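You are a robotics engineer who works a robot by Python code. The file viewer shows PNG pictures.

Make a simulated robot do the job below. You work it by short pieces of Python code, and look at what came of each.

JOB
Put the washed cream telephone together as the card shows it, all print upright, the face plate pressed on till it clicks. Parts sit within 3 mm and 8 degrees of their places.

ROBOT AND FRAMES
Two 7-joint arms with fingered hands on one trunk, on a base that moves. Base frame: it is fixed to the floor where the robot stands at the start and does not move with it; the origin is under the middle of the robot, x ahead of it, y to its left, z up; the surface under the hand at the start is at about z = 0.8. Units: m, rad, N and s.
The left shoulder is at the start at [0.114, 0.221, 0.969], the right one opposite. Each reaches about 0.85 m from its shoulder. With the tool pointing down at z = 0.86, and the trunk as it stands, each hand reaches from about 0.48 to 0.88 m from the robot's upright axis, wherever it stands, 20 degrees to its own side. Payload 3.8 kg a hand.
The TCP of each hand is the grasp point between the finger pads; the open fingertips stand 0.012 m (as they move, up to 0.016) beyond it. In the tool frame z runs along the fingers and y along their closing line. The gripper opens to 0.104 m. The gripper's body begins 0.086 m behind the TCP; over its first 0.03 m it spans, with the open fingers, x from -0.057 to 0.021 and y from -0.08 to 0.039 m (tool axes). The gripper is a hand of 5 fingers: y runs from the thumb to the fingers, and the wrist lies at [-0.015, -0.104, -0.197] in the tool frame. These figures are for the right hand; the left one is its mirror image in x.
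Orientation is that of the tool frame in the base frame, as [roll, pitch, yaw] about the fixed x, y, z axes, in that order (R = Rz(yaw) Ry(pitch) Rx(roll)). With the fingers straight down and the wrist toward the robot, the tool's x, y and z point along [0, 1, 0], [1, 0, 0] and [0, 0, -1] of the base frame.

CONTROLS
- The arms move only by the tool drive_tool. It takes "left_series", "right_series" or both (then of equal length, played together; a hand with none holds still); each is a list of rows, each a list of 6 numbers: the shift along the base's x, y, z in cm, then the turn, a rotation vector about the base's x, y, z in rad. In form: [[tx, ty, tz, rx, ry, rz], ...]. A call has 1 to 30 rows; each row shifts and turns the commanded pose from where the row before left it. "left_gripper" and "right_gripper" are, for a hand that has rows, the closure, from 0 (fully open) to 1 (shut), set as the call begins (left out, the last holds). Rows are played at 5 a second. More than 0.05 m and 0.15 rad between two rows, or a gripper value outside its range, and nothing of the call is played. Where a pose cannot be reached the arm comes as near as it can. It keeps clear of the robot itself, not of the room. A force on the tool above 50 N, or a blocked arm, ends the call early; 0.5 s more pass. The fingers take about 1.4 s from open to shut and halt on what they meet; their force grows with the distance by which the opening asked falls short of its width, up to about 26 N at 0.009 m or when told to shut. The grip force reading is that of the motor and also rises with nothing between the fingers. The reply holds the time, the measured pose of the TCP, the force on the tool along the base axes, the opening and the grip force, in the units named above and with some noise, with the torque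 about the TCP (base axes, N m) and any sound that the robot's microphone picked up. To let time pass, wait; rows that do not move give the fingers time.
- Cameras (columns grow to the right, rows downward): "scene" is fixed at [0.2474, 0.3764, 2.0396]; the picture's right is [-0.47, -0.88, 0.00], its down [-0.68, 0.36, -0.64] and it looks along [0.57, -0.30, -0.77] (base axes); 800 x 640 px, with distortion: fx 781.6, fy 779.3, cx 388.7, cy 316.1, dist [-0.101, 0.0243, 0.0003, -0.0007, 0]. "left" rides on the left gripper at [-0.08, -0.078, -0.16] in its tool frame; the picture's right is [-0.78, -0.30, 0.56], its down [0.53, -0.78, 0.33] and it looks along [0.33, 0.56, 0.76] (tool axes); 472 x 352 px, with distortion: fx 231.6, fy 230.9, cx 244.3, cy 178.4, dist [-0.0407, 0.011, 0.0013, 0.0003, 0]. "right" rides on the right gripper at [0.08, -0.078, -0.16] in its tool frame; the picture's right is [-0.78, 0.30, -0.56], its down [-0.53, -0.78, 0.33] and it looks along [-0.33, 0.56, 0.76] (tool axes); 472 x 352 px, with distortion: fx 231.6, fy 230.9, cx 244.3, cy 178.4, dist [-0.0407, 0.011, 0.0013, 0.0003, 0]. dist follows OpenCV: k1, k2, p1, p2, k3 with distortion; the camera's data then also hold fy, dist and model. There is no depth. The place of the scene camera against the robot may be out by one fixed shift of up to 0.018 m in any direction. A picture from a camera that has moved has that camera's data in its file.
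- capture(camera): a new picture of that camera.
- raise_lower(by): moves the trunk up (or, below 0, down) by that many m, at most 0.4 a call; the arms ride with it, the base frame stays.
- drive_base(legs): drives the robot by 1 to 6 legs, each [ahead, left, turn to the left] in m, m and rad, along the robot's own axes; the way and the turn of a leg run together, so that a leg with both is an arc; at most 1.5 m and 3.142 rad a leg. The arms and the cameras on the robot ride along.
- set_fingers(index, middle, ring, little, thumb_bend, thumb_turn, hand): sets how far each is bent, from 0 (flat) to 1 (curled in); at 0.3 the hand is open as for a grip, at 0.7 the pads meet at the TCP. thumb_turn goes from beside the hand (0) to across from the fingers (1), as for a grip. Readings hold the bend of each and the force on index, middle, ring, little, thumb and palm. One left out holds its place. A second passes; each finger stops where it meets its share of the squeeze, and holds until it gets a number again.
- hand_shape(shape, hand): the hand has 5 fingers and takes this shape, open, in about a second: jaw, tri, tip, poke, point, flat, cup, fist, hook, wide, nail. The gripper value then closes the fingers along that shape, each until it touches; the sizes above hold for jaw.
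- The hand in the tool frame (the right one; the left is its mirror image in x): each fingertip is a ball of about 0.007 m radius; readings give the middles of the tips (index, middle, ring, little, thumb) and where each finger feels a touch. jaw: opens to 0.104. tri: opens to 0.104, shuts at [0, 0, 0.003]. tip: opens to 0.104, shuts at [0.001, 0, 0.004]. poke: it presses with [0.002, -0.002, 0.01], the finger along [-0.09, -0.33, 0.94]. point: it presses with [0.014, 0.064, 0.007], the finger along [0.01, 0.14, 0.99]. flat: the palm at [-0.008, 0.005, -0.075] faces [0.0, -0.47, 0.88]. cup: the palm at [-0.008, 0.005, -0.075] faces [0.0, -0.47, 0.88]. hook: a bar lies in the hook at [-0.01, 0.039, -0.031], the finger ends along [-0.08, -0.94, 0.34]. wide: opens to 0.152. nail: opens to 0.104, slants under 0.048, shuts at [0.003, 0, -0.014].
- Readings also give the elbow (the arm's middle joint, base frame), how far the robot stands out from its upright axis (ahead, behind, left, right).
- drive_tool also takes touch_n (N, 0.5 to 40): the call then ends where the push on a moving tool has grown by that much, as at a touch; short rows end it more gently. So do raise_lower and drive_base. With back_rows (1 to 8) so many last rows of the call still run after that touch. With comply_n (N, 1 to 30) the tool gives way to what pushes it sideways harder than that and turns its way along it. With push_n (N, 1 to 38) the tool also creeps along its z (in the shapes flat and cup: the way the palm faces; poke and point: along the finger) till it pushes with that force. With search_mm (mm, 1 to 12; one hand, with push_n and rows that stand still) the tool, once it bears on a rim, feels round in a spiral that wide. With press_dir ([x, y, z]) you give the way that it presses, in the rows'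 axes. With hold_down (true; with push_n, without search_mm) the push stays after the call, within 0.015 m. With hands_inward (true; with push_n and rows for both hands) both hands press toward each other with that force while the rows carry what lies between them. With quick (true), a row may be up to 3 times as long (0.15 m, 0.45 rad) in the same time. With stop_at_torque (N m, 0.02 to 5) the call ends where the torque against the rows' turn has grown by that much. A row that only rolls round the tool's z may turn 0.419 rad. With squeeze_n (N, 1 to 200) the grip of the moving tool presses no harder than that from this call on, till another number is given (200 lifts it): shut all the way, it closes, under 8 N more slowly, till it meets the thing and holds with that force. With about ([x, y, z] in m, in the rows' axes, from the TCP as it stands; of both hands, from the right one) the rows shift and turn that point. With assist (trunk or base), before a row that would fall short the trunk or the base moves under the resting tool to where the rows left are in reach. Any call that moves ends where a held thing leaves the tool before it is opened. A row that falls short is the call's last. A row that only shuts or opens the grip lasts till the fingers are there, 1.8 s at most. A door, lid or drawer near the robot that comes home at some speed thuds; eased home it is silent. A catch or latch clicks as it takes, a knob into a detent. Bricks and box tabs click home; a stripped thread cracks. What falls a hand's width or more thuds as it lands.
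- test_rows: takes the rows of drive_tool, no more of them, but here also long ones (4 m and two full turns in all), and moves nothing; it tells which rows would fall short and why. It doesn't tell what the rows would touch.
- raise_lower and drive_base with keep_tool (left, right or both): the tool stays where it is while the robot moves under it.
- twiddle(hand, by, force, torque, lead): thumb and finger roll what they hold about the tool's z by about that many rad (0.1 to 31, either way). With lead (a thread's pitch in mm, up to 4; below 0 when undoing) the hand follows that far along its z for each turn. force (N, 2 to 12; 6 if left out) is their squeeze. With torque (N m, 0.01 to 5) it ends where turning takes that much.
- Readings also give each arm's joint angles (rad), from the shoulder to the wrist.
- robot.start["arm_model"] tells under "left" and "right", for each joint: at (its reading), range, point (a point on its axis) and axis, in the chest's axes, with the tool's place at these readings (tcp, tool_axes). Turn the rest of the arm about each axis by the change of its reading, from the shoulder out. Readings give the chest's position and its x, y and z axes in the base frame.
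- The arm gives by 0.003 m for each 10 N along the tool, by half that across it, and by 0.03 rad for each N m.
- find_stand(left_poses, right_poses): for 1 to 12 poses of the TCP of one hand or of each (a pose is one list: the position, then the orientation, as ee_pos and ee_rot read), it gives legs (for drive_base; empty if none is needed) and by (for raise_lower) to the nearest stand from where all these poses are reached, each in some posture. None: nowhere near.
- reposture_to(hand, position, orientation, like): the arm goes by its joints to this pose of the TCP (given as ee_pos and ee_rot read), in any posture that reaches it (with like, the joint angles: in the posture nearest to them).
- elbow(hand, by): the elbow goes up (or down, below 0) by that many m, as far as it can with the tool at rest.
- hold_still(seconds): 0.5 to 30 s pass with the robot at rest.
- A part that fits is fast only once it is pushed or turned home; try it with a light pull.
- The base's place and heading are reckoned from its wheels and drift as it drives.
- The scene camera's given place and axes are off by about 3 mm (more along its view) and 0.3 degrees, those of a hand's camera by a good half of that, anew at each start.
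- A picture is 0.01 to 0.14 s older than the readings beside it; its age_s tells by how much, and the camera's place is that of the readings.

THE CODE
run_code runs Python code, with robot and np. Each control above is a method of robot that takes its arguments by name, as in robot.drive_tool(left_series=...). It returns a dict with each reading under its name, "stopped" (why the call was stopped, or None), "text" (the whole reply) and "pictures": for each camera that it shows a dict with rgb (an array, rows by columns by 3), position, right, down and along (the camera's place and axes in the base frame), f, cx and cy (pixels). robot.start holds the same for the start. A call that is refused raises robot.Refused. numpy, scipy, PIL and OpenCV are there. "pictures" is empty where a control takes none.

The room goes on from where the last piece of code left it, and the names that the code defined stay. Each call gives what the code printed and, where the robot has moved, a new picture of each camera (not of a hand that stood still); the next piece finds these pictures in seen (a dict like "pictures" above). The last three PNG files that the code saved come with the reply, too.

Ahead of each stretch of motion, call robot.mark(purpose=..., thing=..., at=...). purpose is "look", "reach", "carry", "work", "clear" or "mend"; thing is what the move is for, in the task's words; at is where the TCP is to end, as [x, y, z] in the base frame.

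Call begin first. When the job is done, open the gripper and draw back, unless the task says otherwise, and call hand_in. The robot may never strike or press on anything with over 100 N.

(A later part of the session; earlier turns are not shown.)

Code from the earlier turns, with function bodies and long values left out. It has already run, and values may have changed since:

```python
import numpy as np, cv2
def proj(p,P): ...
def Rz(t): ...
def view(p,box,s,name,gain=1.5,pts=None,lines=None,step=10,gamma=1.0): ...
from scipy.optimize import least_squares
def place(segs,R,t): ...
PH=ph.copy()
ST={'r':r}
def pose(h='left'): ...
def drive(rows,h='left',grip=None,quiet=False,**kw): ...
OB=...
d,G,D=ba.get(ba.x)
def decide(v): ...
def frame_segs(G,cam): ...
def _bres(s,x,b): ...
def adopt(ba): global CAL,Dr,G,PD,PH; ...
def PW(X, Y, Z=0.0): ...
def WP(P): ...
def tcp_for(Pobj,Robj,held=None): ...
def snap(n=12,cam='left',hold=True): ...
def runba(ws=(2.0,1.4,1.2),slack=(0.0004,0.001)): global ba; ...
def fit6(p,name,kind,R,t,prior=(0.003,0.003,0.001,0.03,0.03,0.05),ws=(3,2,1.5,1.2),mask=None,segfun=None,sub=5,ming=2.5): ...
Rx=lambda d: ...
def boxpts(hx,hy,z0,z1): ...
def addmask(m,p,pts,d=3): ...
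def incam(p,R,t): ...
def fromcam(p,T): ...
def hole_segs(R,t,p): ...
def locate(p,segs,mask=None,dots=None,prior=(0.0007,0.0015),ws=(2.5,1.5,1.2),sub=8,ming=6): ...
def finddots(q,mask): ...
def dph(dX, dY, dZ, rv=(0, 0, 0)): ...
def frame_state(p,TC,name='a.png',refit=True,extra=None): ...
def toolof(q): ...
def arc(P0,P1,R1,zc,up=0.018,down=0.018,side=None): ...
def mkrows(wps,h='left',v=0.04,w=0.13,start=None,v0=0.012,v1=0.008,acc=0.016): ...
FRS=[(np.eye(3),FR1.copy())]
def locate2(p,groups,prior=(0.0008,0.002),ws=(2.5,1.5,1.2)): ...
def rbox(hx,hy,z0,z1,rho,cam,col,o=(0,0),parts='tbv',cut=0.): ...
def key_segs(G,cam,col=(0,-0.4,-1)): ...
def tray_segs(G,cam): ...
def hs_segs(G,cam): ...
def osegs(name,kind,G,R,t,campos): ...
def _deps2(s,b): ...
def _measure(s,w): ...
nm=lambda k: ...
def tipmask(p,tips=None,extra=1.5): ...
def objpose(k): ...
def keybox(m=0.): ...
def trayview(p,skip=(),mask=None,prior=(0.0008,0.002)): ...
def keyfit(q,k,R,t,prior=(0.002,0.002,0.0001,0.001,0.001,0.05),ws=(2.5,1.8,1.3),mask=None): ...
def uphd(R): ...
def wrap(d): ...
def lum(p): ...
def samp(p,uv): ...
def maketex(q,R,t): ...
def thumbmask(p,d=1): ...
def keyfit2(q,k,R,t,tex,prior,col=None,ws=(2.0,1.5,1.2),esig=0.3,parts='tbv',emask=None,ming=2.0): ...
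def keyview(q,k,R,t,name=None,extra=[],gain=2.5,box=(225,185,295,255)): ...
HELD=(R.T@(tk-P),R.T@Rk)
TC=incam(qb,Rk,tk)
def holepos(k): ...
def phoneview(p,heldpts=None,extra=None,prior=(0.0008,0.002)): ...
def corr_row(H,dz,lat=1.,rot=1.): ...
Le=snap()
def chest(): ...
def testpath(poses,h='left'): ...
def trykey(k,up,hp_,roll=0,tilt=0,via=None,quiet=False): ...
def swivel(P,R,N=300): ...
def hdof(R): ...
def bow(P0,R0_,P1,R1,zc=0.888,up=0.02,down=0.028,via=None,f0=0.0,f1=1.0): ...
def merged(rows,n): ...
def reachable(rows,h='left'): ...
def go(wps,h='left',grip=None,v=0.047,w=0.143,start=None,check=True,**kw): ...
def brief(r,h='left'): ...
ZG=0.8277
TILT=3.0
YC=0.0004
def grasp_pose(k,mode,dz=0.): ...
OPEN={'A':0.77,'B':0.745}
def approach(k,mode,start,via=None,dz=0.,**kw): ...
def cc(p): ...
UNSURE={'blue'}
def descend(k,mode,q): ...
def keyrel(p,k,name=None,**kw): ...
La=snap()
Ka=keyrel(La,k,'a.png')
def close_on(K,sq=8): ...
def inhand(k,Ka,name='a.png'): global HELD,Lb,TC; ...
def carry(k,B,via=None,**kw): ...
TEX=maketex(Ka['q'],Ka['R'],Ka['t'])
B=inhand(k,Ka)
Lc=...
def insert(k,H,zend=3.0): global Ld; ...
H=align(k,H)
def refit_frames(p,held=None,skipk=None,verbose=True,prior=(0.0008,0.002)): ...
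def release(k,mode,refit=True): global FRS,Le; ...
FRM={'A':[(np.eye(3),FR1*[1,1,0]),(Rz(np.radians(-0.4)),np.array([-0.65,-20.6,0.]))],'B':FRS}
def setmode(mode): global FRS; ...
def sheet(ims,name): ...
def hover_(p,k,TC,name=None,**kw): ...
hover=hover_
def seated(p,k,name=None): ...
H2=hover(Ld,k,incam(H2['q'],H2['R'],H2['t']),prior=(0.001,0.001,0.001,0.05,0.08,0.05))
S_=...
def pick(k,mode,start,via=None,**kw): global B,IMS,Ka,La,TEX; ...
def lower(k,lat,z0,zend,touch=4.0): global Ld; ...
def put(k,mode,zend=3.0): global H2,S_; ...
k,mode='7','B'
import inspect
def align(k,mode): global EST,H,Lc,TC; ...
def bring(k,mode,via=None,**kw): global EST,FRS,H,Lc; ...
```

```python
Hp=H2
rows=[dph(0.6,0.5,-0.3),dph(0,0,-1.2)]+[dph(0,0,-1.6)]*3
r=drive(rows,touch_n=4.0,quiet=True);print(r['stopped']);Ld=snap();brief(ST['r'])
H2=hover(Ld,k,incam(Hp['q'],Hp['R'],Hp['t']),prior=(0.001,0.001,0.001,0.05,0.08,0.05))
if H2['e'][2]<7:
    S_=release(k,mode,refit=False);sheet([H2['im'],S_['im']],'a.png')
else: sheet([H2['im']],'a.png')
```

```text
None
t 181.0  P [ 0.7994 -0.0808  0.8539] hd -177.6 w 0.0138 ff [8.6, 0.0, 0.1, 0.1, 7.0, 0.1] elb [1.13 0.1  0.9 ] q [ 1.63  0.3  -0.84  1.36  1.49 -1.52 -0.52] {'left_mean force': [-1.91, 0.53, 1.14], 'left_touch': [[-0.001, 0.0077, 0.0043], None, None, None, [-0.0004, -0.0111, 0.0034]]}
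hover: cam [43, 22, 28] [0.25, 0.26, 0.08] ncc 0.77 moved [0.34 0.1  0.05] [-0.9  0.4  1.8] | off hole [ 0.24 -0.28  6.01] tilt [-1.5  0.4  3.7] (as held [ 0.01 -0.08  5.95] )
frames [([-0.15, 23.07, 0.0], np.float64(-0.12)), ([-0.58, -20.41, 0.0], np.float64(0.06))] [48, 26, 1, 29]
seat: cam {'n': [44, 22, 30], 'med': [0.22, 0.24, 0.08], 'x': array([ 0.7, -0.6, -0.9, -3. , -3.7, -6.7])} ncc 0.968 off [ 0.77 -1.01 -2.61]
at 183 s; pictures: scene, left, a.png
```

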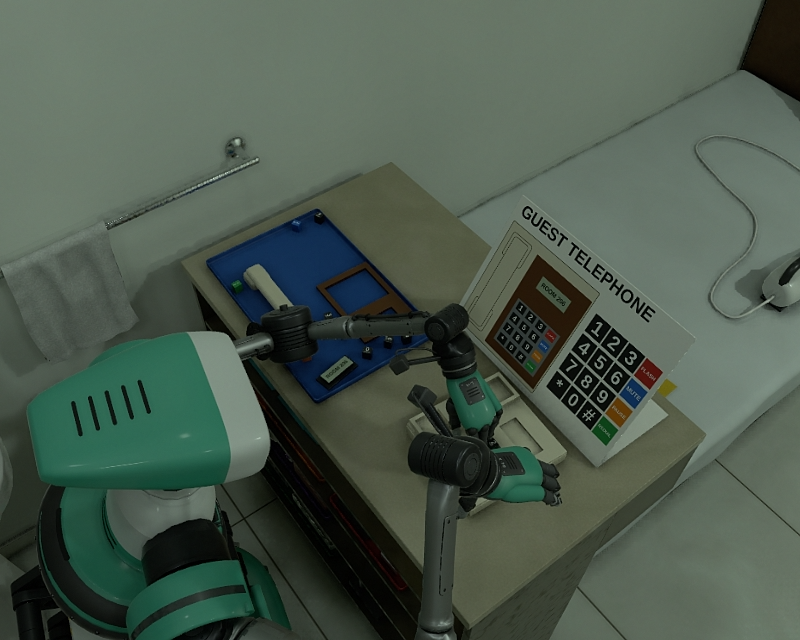

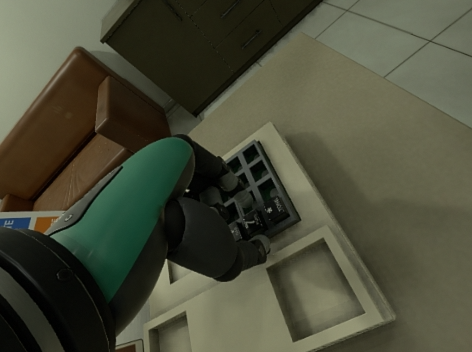

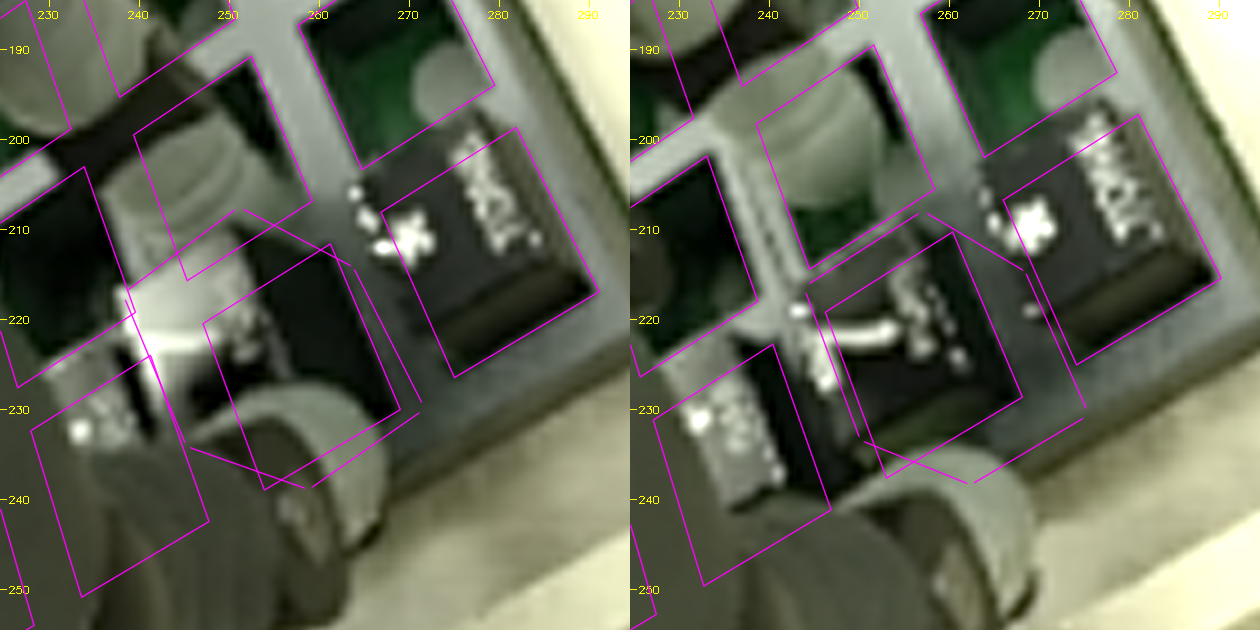

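```python
k,mode='3','A'
pick(k,mode,toolof(S_['q']))
bring(k,mode)
put(k,mode,zend=3.0)
```

```text
t 186.6  P [1.1917 0.0006 0.843 ] hd -94.4 w 0.0226 ff [0.1, 0.0, 0.0, 0.1, 0.1, 0.0] elb [1.37 0.41 1.05] q [ 1.11  1.95 -0.63  2.31  1.46 -0.89  0.65] 
3 cam {'n': [82, 64, 29], 'med': [0.12, 0.09, 0.32], 'x': array([-0.1, -0.2, -0.2,  1. , -1.2,  0.8])} tool [ 1.1919 -0.0002  0.8436] key [1.1926 0.0011] -94.7 n 20 0.11 | grip point in tool [ 0.61 -2.44 19.17] dyaw -0.4
t 189.9  P [1.1928 0.0031 0.8281] hd -94.8 w 0.0126 ff [7.6, 0.0, 0.1, 0.0, 7.5, 0.1] elb [1.36 0.41 1.05] q [ 1.1   1.96 -0.67  2.32  1.43 -0.85  0.66] {'left_mean force': [-0.31, -0.19, 0.16], 'left_touch': [[-0.0014, 0.0064, 0.0033], None, None, None, [-0.0009, -0.0081, 0.0026]]}
held {'n': 16, 'med': 0.06, 'ncc': np.float64(0.966), 'd': array([-0.04, -1.58, -0.11]), 'rot': array([-0.2, -0.4, -0.3])} bottom in tool [-0.03 -1.18 24.24] top [ 0.19 -0.    2.39]
t 193.5  P [ 0.7577 -0.1286  0.8657] hd -85.4 w 0.0102 ff [6.9, 0.0, 0.1, 0.0, 6.8, 0.0] elb [1.06 0.09 0.96] q [ 1.89  0.08 -1.22  1.35  0.73 -1.71  1.23] {'left_touch': [[-0.0012, 0.0083, 0.0034], None, None, None, [-0.0013, -0.0072, 0.003]]}
frames [([-0.11, 23.09, 0.0], np.float64(-0.02)), ([-0.35, -20.5, 0.0], np.float64(0.0))] [20, 24, 29, 82]
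hover: cam [20, 24, 111] [0.09, 0.15, 0.06] ncc 0.966 moved [ 0.19 -0.09 -0.08] [-0.2 -0.3  0. ] | off hole [-1.39  0.84 15.77] tilt [-0.2 -0.3 -0.1] (as held [-1.68  0.99 15.86] )
hover: cam [19, 24, 110] [0.08, 0.11, 0.07] ncc 0.969 moved [ 0.18 -0.08 -0.08] [-0.1 -0.3  0.1] | off hole [ 0.75  0.24 14.02] tilt [-0.2 -0.3 -0.1] (as held [ 0.49  0.37 14.1 ] )
None
t 197.9  P [ 0.7568 -0.1277  0.8537] hd -85.4 w 0.0097 ff [7.3, 0.0, 0.0, 0.1, 7.2, 0.0] elb [1.06 0.09 0.95] q [ 1.86  0.08 -1.23  1.36  0.72 -1.7   1.24] {'left_mean force': [-0.18, 0.11, -0.21], 'left_touch': [[-0.001, 0.0081, 0.0041], None, None, None, [0.0007, -0.0066, 0.0031]]}
hover: cam [19, 24, 105] [0.22, 0.17, 0.14] ncc 0.975 moved [-0.24 -0.1  -0.05] [-1.  -0.9 -0.5] | off hole [-0.63 -0.05  2.82] tilt [-1.4 -1.2 -0.5] (as held [-0.68  0.4   2.86] )
frames [([-0.43, 22.87, 0.0], np.float64(-0.12)), ([-0.31, -20.93, 0.0], np.float64(-0.32))] [19, 25, 20, 84]
seat: cam {'n': [19, 24, 104], 'med': [0.18, 0.16, 0.13], 'x': array([-0. , -0.3,  0.6,  3.3,  1. ,  0.2])} ncc 0.99 off [0.09 0.09 0.42]
at 200 s; pictures: scene, left, a.png
```

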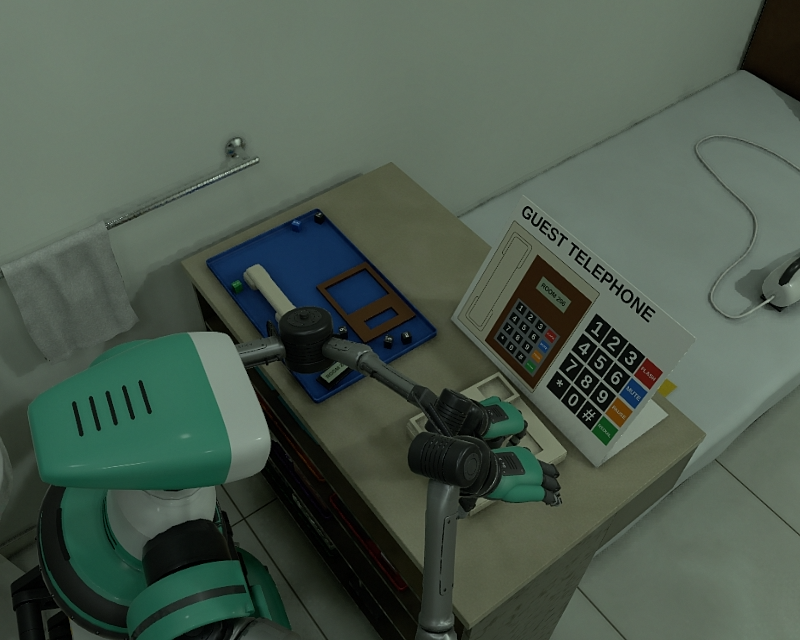

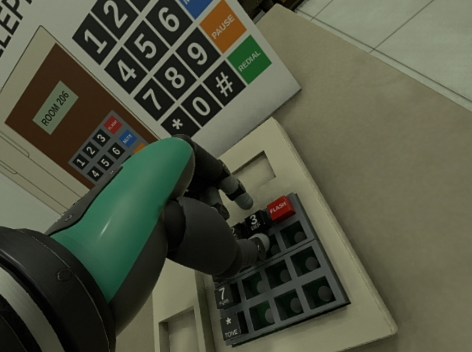

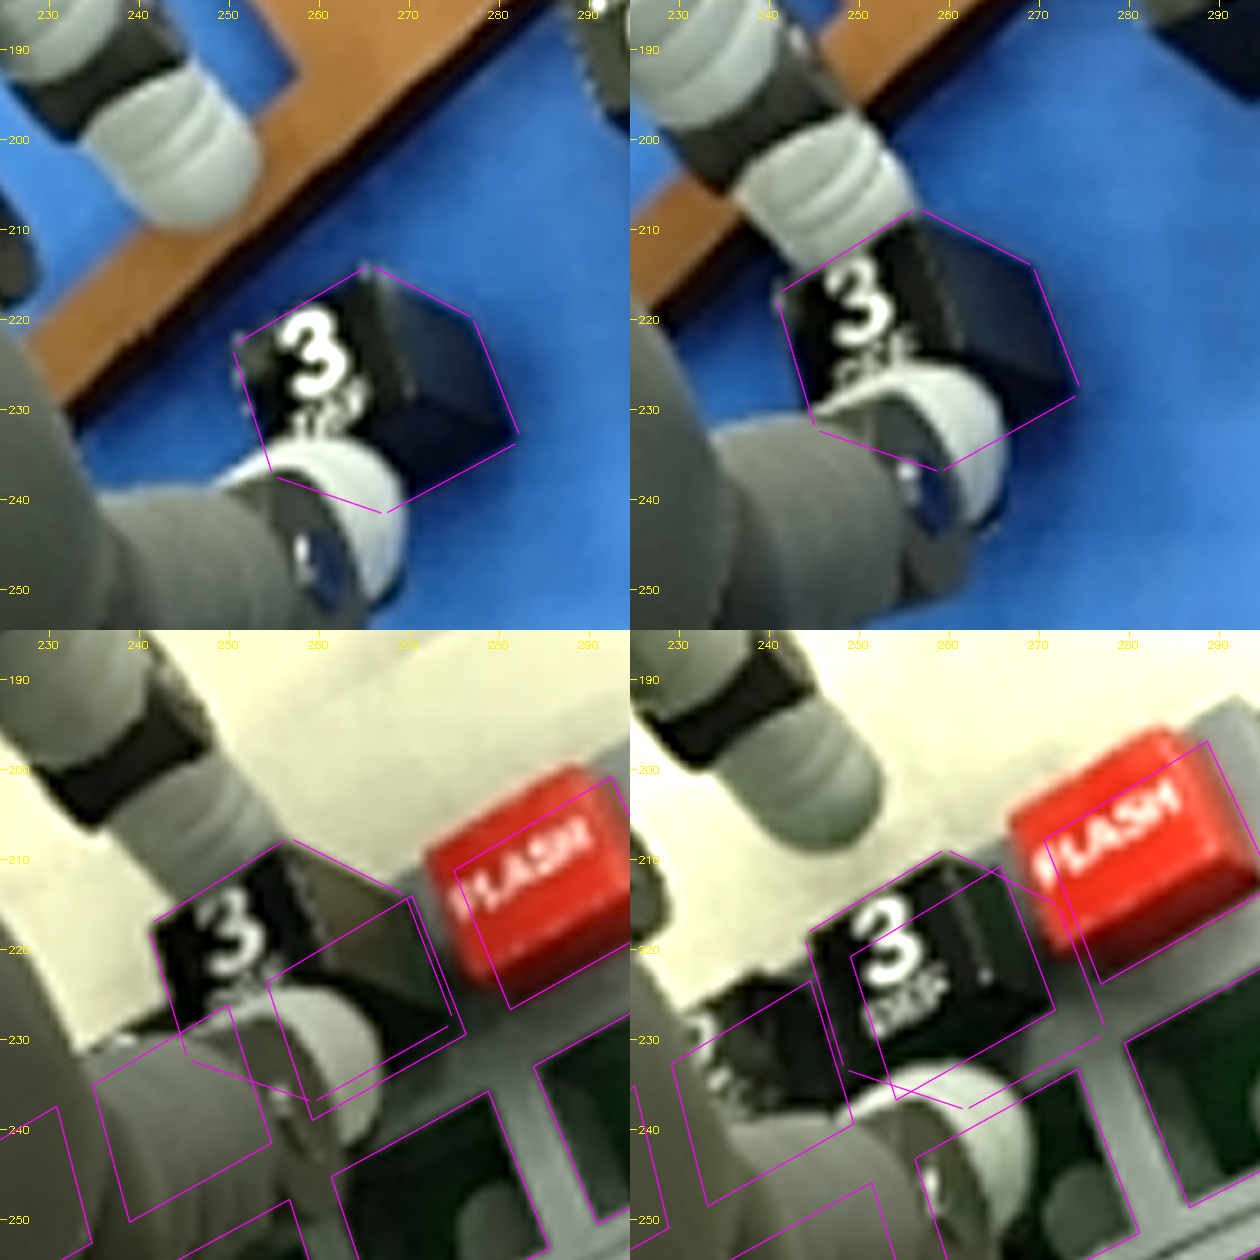

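```python
print(ZG,TILT,OPEN,YC)
def pick(k,mode,start,via=None,**kw):
    global La,Ka,TEX,B,IMS
    approach(k,mode,start,via=via,dz=0.017,**kw)
    La=snap();Ka=keyrel(La,k,prior=(0.002,0.002,0.0001,0.001,0.001,0.1 if k in UNSURE else 0.03));IMS=[Ka['im']]
    o=OB[k]
    if np.hypot(*(Ka['t'][:2]-o[1:3]))>0.003 or abs(Ka['dy'])>10 or Ka['inf']['n']<12: sheet(IMS,'a.png');raise RuntimeError('check before descending')
    pick2(k,mode)
def pick2(k,mode):
    global TEX,B
    TEX=maketex(Ka['q'],Ka['R'],Ka['t']);OB[k][1:]=[Ka['t'][0],Ka['t'][1],uphd(Ka['R'])]
    Pg,Rg=grasp_pose(k,mode);zoff=Ka['P'][2]-La['tool'][0][2]
    go([(Pg+[0,0,0.009],Rg),(Pg,Rg)],start=(Ka['P'],Ka['Rt']),v=0.012,check=False,quiet=True)
    ez=(ST['r']['left_ee_pos'][2]+0.5*zoff-Pg[2])*1000;dz=-min(2.0,ez-0.3) if ez>1.1 else 0.;print('high by',round(ez,2),'zoff',round(zoff*1000,2))
    drive([[0,0,dz/10,0,0,0],[0]*6],grip=1.0,squeeze_n=8,quiet=True)
    B=inhand(k,Ka,None);IMS.append(B['im']);B['top']=(HELD[0]+HELD[1][:,2]*G['kh'])[2]*1000
    if not B['ok'] or B['top']>2.5: sheet(IMS,'a.png');raise RuntimeError('grip doubtful')
def put(k,mode,zend=3.0,thr=None,touch=4.0):
    global H2,S_
    thr=thr or max(zend+1.6,7)
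    b=0.5*np.mean(EST,0)+0.5*H['e'] if len(EST)>1 else H['e']*[0.7,0.7,1]
    lower(k,-b[:2]*(0.8 if len(EST)>1 else 1),b[2],zend,touch);Hp=H
    for it in range(3):
        H2=hover(Ld,k,incam(Hp['q'],Hp['R'],Hp['t']),prior=(0.001,0.001,0.001,0.05,0.08,0.05))
        if H2['e'][2]<thr and np.abs(H2['rv']).max()<5: break
        if it==2 or np.abs(H2['rv']).max()>4 or H2['e'][2]<10.8 or np.abs(H2['e'][:2]).max()<0.3: IMS.append(H2['im']);sheet(IMS,'a.png');raise RuntimeError('not in')
        Hp=H2;drive([dph(-0.75*H2['e'][0],-0.75*H2['e'][1],0.3)],quiet=True);lower(k,(0,0),H2['e'][2]+0.3,zend,touch)
    S_=release(k,mode,refit=False);IMS.append(S_['im']);sheet(IMS,'a.png')
k,mode='5','A'
pick(k,mode,toolof(S_['q']))
bring(k,mode)
put(k,mode,zend=8.0,thr=10.6,touch=3.0)
```

```text
0.8277 3.0 {'A': 0.77, 'B': 0.745} 0.0004
t 204.7  P [1.1718 0.1    0.8459] hd -207.3 w 0.0217 ff [0.0, 0.0, 0.1, 0.0, 0.0, 0.1] elb [1.38 0.34 0.98] q [ 1.1   1.6  -0.55  1.93  2.37 -1.72 -1.5 ] 
5 cam {'n': [15, 9, 9], 'med': [0.02, 0.19, 0.65], 'x': array([ 0.3, -0.4,  0.1, -0.3, -0.3,  0.4])} tool [1.1715 0.1014 0.8463] key [1.173  0.0998] 152.9 n 15 0.1 | grip point in tool [ 0.84 -3.43 21.74] dyaw 0.3
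high by -1.32 zoff 0.37
t 208.1  P [1.172  0.0979 0.8259] hd -207.4 w 0.0092 ff [8.0, 0.0, 0.1, 0.1, 8.1, 0.0] elb [1.38 0.34 0.98] q [ 1.08  1.62 -0.58  1.94  2.35 -1.67 -1.55] {'left_mean force': [-0.32, 0.03, 0.17], 'left_touch': [[-0.0016, 0.0051, 0.0038], None, None, None, [0.0002, -0.0087, 0.0026]]}
held {'n': 13, 'med': 0.08, 'ncc': np.float64(0.97), 'd': array([-0.81, -1.45, -0.03]), 'rot': array([ 0.7, -0.7, -0.3])} bottom in tool [-0.4  -2.77 21.89] top [-0.05 -1.91  0.03]
t 212.5  P [ 0.7789 -0.1067  0.8639] hd -85.2 w 0.0095 ff [7.9, 0.0, 0.1, 0.1, 8.1, 0.0] elb [1.08 0.09 0.97] q [ 1.9   0.17 -1.26  1.49  0.81 -1.75  1.3 ] {'left_touch': [[-0.0009, 0.0052, 0.0041], None, None, None, [-0.0001, -0.0093, 0.0025]]}
frames [([-0.42, 22.83, 0.0], np.float64(-0.2)), ([-0.34, -21.05, 0.0], np.float64(-0.34))] [33, 20, 23, 79]
hover: cam [33, 22, 102] [0.07, 0.08, 0.06] ncc 0.96 moved [ 0.23  0.06 -0.04] [-0.2 -0.2 -0.2] | off hole [-0.47  0.91 16.43] tilt [-0.5 -0.1  0.3] (as held [-0.76  0.9  16.47] )
hover: cam [32, 21, 101] [0.06, 0.1, 0.05] ncc 0.961 moved [ 0.22  0.06 -0.04] [-0.2 -0.1 -0.1] | off hole [ 0.06  0.48 14.41] tilt [-0.5 -0.   0.4] (as held [-0.2   0.48 14.45] )
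stopped in row 6 (left hand): the force 
t 216.4  P [ 0.7781 -0.1065  0.8602] hd -85.3 w 0.008 ff [9.8, 0.0, 0.0, 0.1, 7.6, 0.0] elb [1.08 0.09 0.96] q [ 1.9   0.18 -1.26  1.5   0.8  -1.74  1.3 ] {'left_mean force': [-0.28, -0.13, 2.37], 'left_touch': [[-0.0016, 0.0081, 0.0063], None, None, None, [-0.0005, -0.008, 0.0028]]}
hover: cam [32, 21, 102] [0.07, 0.08, 0.06] ncc 0.953 moved [ 0.39  0.54 -0.2 ] [-0.1 -3.1  1.7] | off hole [ 0.99  1.26 11.83] tilt [-0.5 -3.1  2.1] (as held [-0.42  0.75 12.  ] )
stopped in row 4 (left hand): the force 
t 219.8  P [ 0.7785 -0.1049  0.8598] hd -85.3 w 0.0069 ff [7.9, 0.0, 0.0, 0.0, 8.3, 0.0] elb [1.09 0.09 0.96] q [ 1.89  0.18 -1.26  1.51  0.8  -1.75  1.3 ] {'left_mean force': [-0.64, 0.29, 1.86], 'left_touch': [[-0.0004, 0.0072, 0.0041], None, None, None, [0.0, -0.0088, 0.0027]]}
hover: cam [34, 23, 101] [0.09, 0.13, 0.05] ncc 0.958 moved [-0.39 -0.19 -0.05] [-0.3 -0.  -0.6] | off hole [ 0.28 -0.94 11.11] tilt [-0.9 -3.2  1.4] (as held [ 0.66 -0.63 11.18] )
stopped in row 4 (left hand): the force 
t 222.1  P [ 0.7797 -0.1052  0.859 ] hd -85.2 w 0.0066 ff [8.3, 0.0, 0.1, 0.0, 8.4, 0.0] elb [1.09 0.09 0.96] q [ 1.89  0.18 -1.26  1.51  0.8  -1.75  1.3 ] {'left_mean force': [-1.57, -0.06, 1.49], 'left_touch': [[-0.0006, 0.0073, 0.0036], None, None, None, [0.0007, -0.0081, 0.0032]]}
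hover: cam [34, 21, 103] [0.08, 0.15, 0.06] ncc 0.959 moved [-0.22  0.11 -0.01] [-0.2 -0.4 -0.2] | off hole [-1.   -0.41 11.54] tilt [-1.1 -3.5  1.2] (as held [-0.9  -0.45 11.55] )
Traceback (most recent call last):
  File "code71", line 32, in <module>
    put(k,mode,zend=8.0,thr=10.6,touch=3.0)
    ~~~^^^^^^^^^^^^^^^^^^^^^^^^^^^^^^^^^^^^
  File "code71", line 26, in put
    if it==2 or np.abs(H2['rv']).max()>4 or H2['e'][2]<10.8 or np.abs(H2['e'][:2]).max()<0.3: IMS.append(H2['im']);sheet(IMS,'a.png');raise RuntimeError('not in')
                                                                                                                                      ^^^^^^^^^^^^^^^^^^^^^^^^^^^^
RuntimeError: not in
at 222 s; pictures: scene, left, a.png
```

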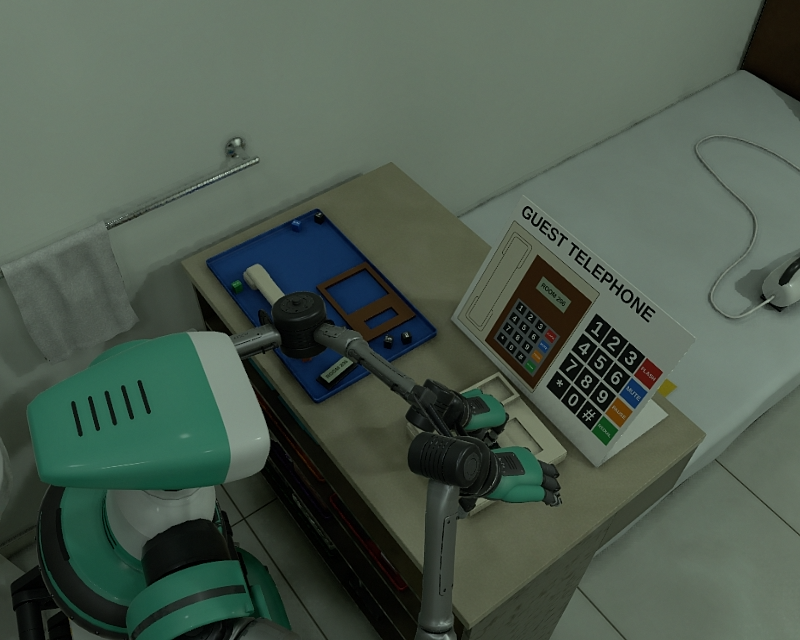

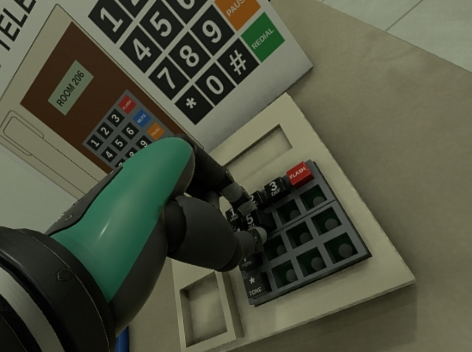

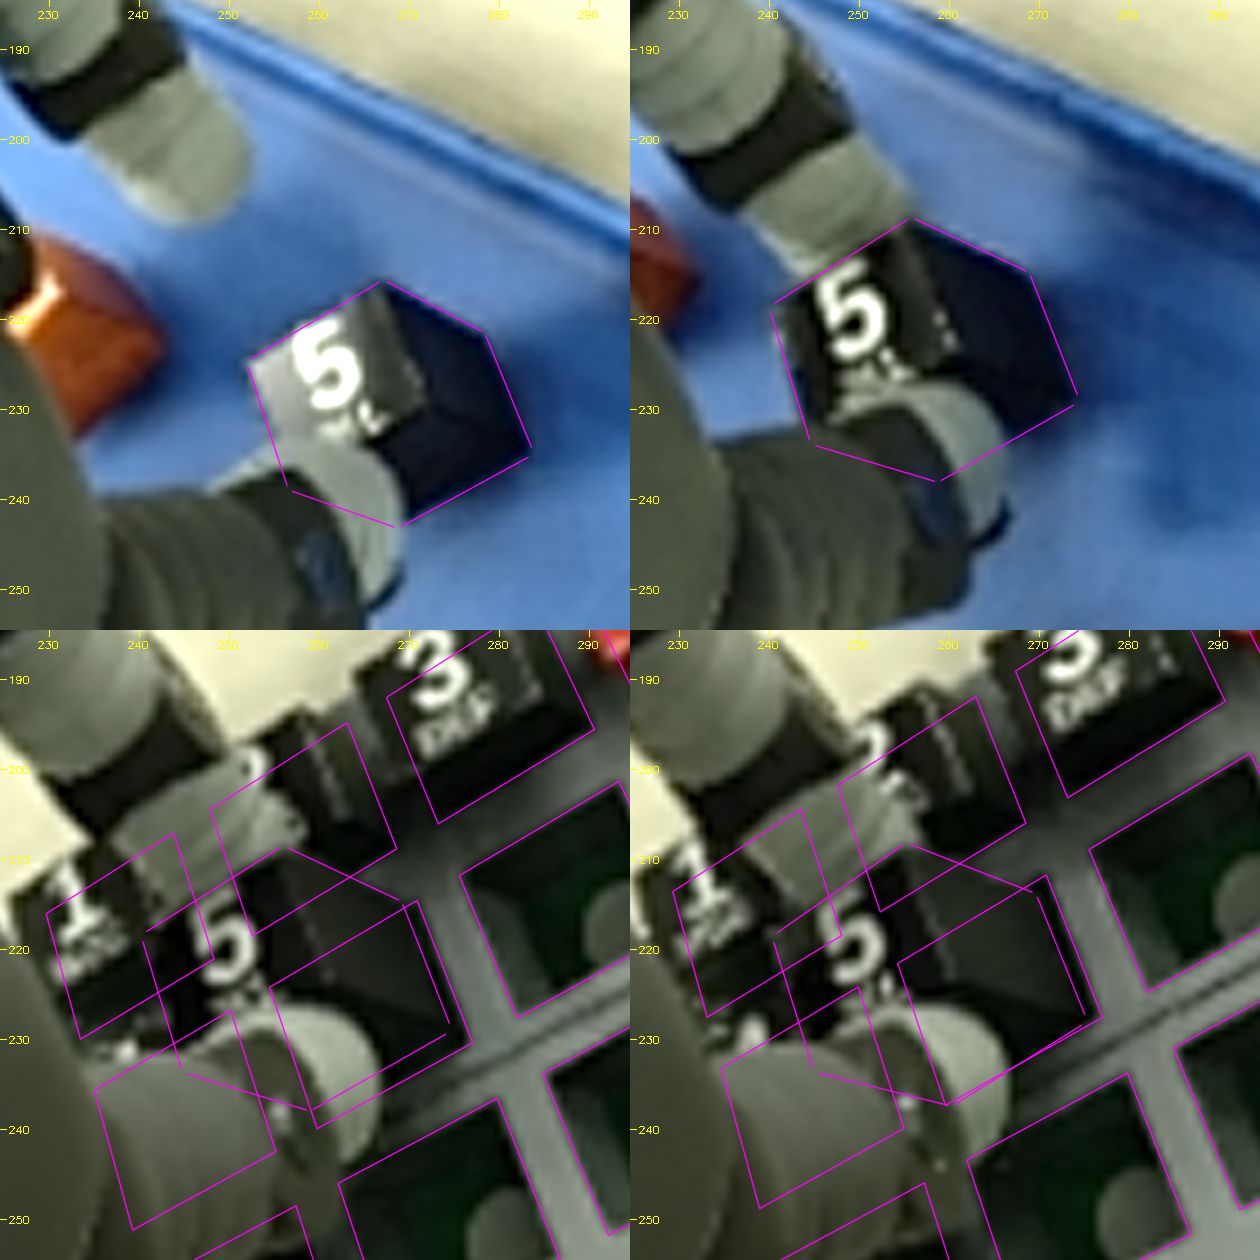

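```python
Hp=H2
r=drive([dph(0.6,0.1,-0.3),dph(0,0,-0.4)],touch_n=3.0,quiet=True);print(r['stopped']);Ld=snap();brief(ST['r'])
H2=hover(Ld,k,incam(Hp['q'],Hp['R'],Hp['t']),prior=(0.001,0.001,0.001,0.05,0.08,0.05))
if H2['e'][2]<11.7 and np.abs(H2['e'][:2]).max()<1.1:
    S_=release(k,mode,refit=False);sheet([H2['im'],S_['im']],'a.png')
else: sheet([H2['im']],'a.png')
```

```text
None
t 223.1  P [ 0.7793 -0.1053  0.859 ] hd -85.2 w 0.0066 ff [8.2, 0.0, 0.0, 0.0, 8.5, 0.0] elb [1.09 0.09 0.96] q [ 1.89  0.18 -1.26  1.51  0.8  -1.75  1.3 ] {'left_mean force': [-1.54, 0.35, 0.97], 'left_touch': [[-0.0015, 0.0072, 0.0041], None, None, None, [0.0007, -0.0087, 0.0027]]}
hover: cam [34, 22, 103] [0.09, 0.15, 0.07] ncc 0.958 moved [-0.02 -0.01 -0.16] [ 0.  -0.5 -0.2] | off hole [-0.5  -0.28 11.36] tilt [-1.  -3.9  1. ] (as held [-0.64 -0.28 11.52] )
frames [([0.24, 19.61, 0.0], np.float64(-0.05)), ([-0.39, -21.04, 0.0], np.float64(-0.27))] [34, 27, 17, 76]
seat: cam {'n': [34, 24, 77], 'med': [0.06, 0.12, 0.06], 'x': array([ 0.3,  0.3,  0.4, -0.2, -0.7,  0.4])} ncc 0.382 off [3.21 2.97 3.36]
at 225 s; pictures: scene, left, a.png
```

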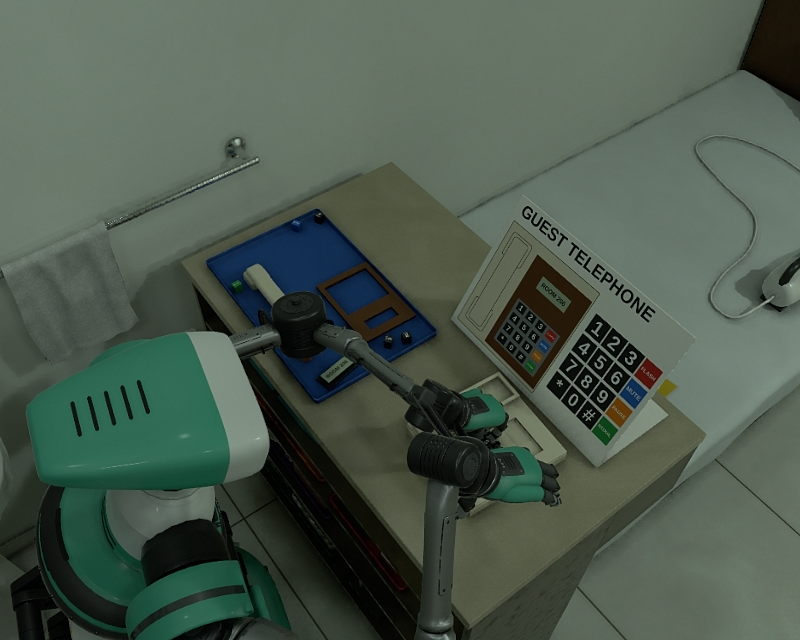

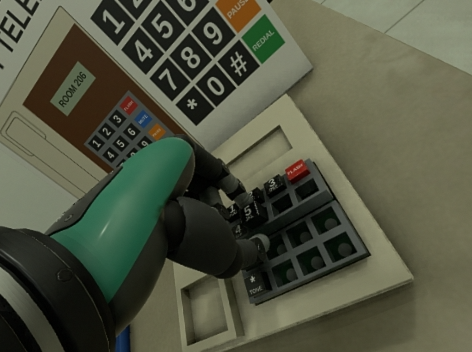

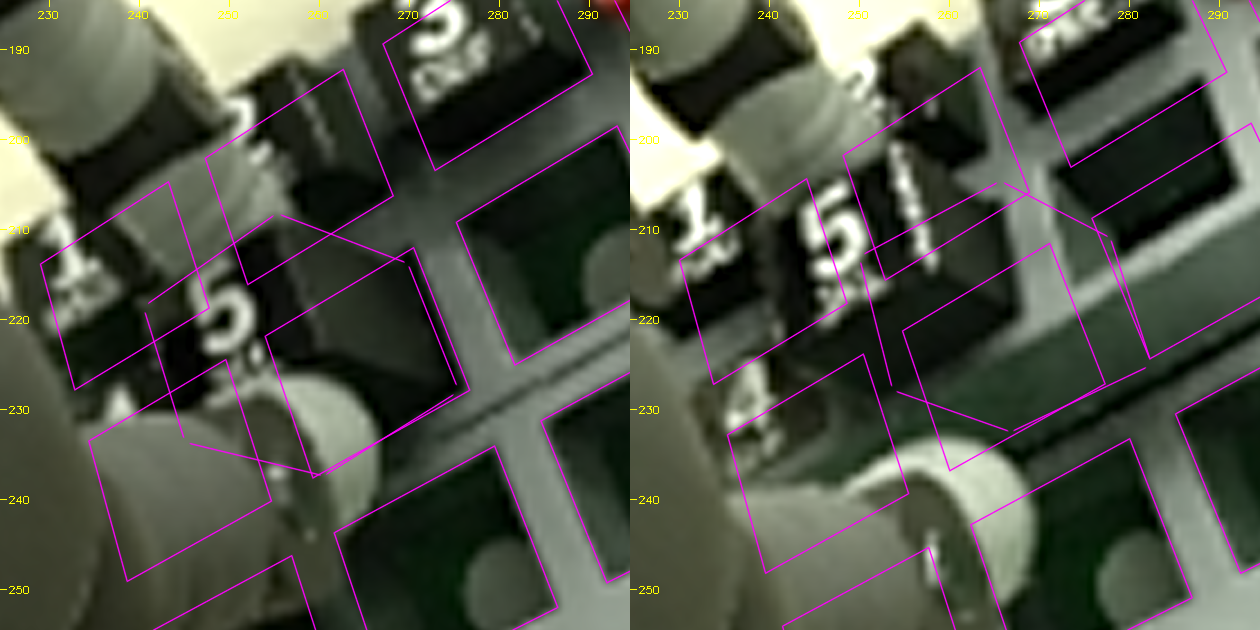

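```python
print(ST['r']['text'][:900])
p=Le
from PIL import Image
im=np.clip((p['rgb'].astype(float)/255)**0.7*1.25*255,0,255).astype(np.uint8)
Image.fromarray(im[140:320,190:390]).resize((1200,1080),Image.BICUBIC).save('a.png')
```

```text
time: 225.1
left_ee_pos: [0.7796, -0.1034, 0.8628]
left_ee_rot: [3.103, -0.018, 0.083]
left_wrist_force: [-0.1, 2.9, 5.9]
left_mean force: [0.01, 3.08, 4.4]
left_ft_torque: [-0.05, -0.02, 0.0]
left_gripper_width: 0.0241
left_grip_force: 0.0
left_shape: tip
left_bend: [0.6, 0.93, 0.95, 0.96, 0.61, 1.0]
left_finger forces: [6.2, 0.0, 0.0, 0.0, 0.0, 0.0]
left_fingertips: [[0.0, 0.0194, 0.0042], [0.0087, -0.0039, -0.0466], [0.0252, -0.007, -0.0548], [0.0357, -0.0079, -0.0615], [0.0004, -0.0201, 0.0032]]
left_touch: [[-0.0024, 0.02, 0.0115], -, -, -, -]
left_joint angles: [1.892, 0.18, -1.26, 1.513, 0.799, -1.754, 1.299]
left_elbow: [1.085, 0.0914, 0.9619]
right_ee_pos: [0.5991, 0.0019, 1.0757]
right_ee_rot: [3.142, -0.002, -0.082]
right_wrist_force: [0.2, -0.3, -0.1]
right_mean force: [-0.14, 0.04, 0.07]
right_ft_torque: [0.0, 0.01, 0.0]
right_gripper_width: 0.1035
right_grip_force: 0.0
righ
at 225 s; pictures: a.png
```

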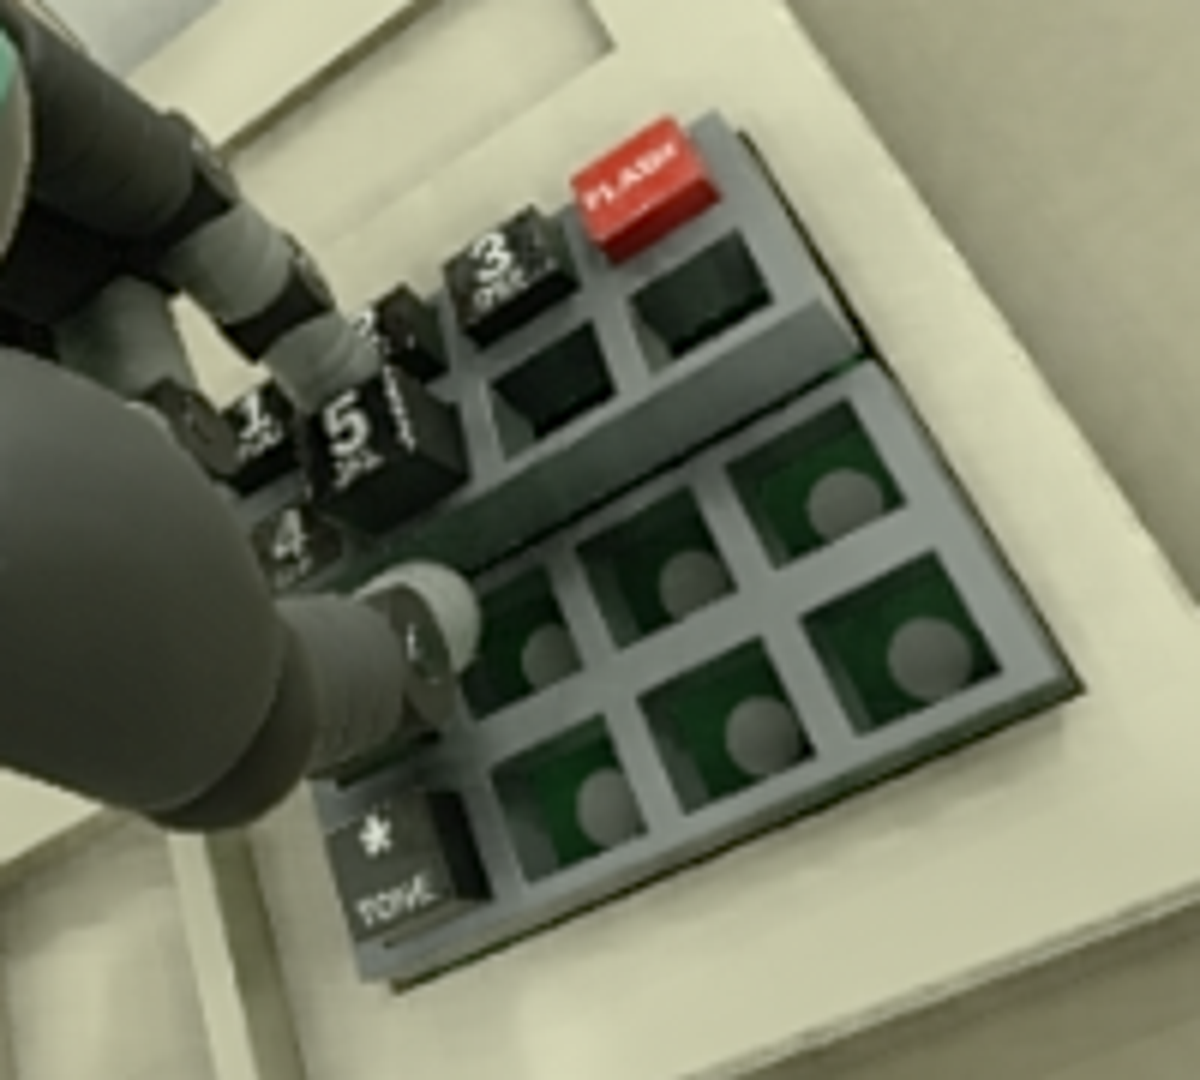

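```python
from scipy.spatial.transform import Rotation as Rot
q=S_['q'];Rp=Rz(PH[3])
px=lambda x,y:np.array([190+(x+0.5)/6-0.5,140+(y+0.5)/6-0.5])
hx,hy,fh,fa,fb=G['hx'],G['hy'],G['fh'],G['fa'],G['fb']
obs=[([fa,fb,fh],px(716,110)),([fa,-fb,fh],px(820,298)),([0.036+hx,-0.011+hy,fh],px(737,228)),([0.036+hx,-0.011-hy,fh],px(775,300)),([0.036-hx,-0.011+hy,fh],px(625,298)),([0.012+hx,-0.011+hy,fh],px(591,320)),([0.012+hx,-0.011-hy,fh],px(618,392)),([0.012-hx,-0.011+hy,fh],px(487,383)),([0.012-hx,-0.011-hy,fh],px(507,462)),([fa,-fb,0],px(858,350))]
def fp(x): return Rot.from_rotvec(x[3:]).as_matrix(),x[:3]
def res(x):
    R,t=fp(x);return np.concatenate([proj(q,((Rp@R)@np.array(a)+PW(*t))[None])[0]-b for a,b in obs])
s=least_squares(res,[0,23,5,-0.2,0,0]);R,t=fp(s.x);print(s.x[:3].round(2),np.degrees(s.x[3:]).round(1),res(s.x).round(1))
for nm_,a in dict(rb=[0,fb,0],rt=[0,fb,fh],fb=[0,-fb,0],ft=[0,-fb,fh]).items(): print(nm_,(R@np.array(a)*1000+t).round(1))
P,Rt=toolof(q);print('tool',WP(P),'index',WP(P+Rt@np.array([0,0.0194,0.0042])),'touch',WP(P+Rt@np.array([-0.0024,0.02,0.0115])),'thumb',WP(P+Rt@np.array([0.0004,-0.0201,0.0032])))
sg=place(frame_segs(G,np.array([0.1,-0.1,0.2])),Rp@R,PW(*t))
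_=view(q,(210,140,360,280),8,'a.png',gain=2.0,lines=[proj(q,np.array([e[0],e[1]])) for e in sg])
```

```text
[-1.42 23.51  4.31] [-18.6   0.8   0.5] [-0.1  0.2 -0.3 -0.3 -0.   0.1 -0.   0.5 -0.4  0.1  0.3 -0.4  0.2  0.4 -0.  -0.1 -0.2 -0.2  0.4 -0.2]
rb [-1.6 44.2 -2.6]
rt [-1.5 48.2  9.3]
fb [-1.2  2.9 11.3]
ft [-1.   6.9 23.2]
tool [-14.1908  12.0405  36.0758] index [-14.3465  31.5839  32.6074] touch [-12.071   32.469   25.2965] thumb [-14.5551  -7.9273  32.1308]
at 225 s; pictures: a.png
```

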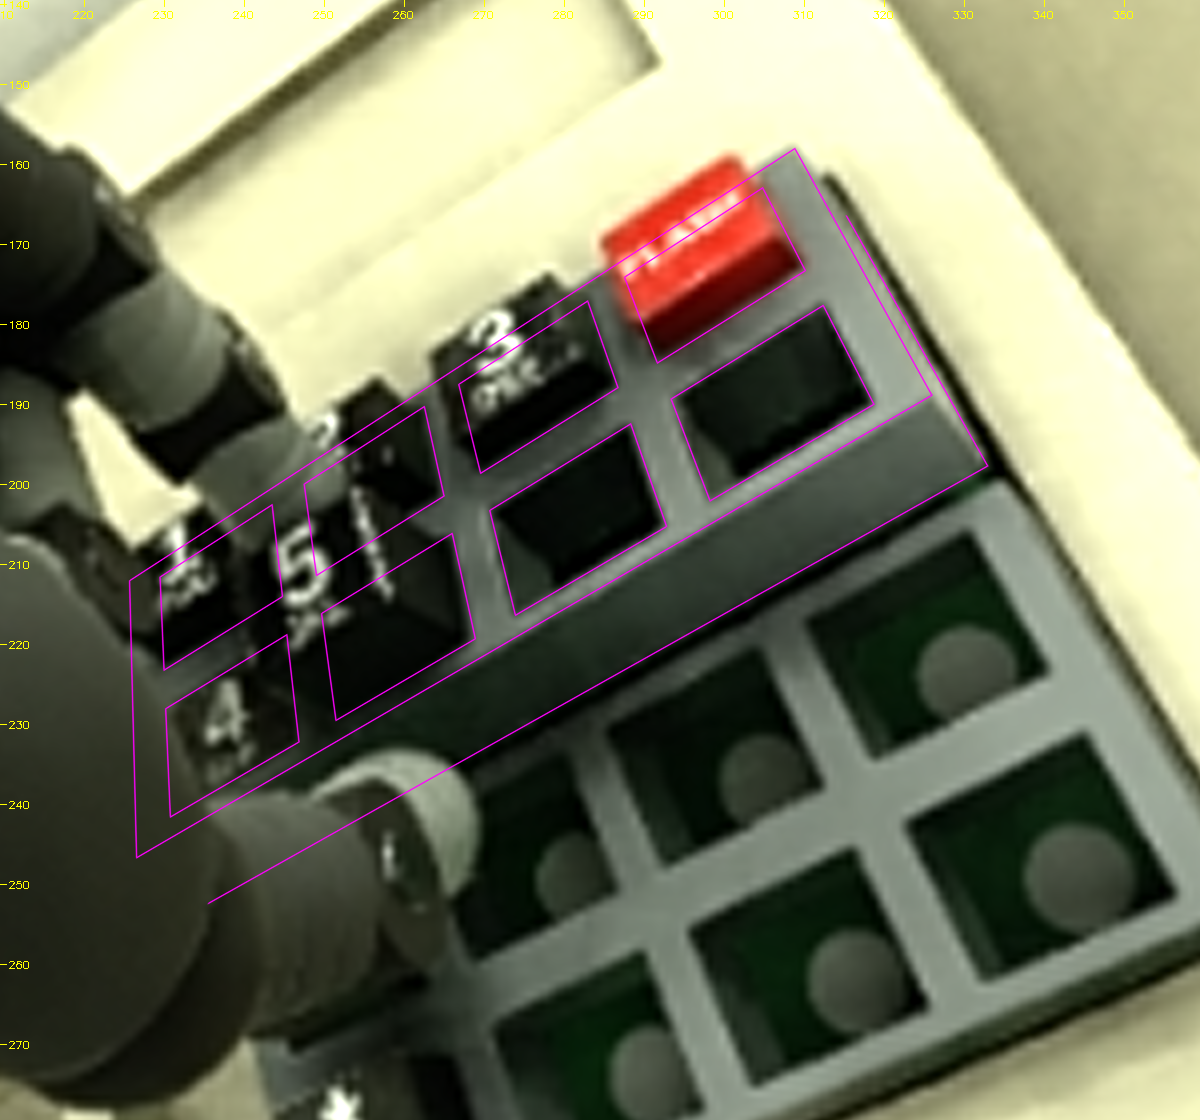

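```python
robot.mark(purpose='mend',thing='rear key frame',at=[float(v) for v in pose()[0]+Rz(PH[3])@np.array([0,-0.006,0])])
r=drive([dph(0,-1.2,-0.1)]*5,touch_n=5.0,quiet=True);print(r['stopped']);Le=snap();brief(ST['r'])
im=np.clip((Le['rgb'].astype(float)/255)**0.7*1.25*255,0,255).astype(np.uint8)
Image.fromarray(im[140:320,190:390]).resize((1200,1080),Image.BICUBIC).save('a.png')
```

```text
None
t 227.2  P [ 0.7796 -0.0991  0.8595] hd -85.3 w 0.0224 ff [2.9, 0.1, 0.1, 0.0, 0.0, 0.0] elb [1.09 0.09 0.96] q [ 1.89  0.18 -1.26  1.53  0.8  -1.77  1.31] {'left_mean force': [-0.41, 1.17, 2.6], 'left_touch': [[-0.002, 0.0221, 0.009], None, None, None, None]}
at 228 s; pictures: scene, left, a.png
```

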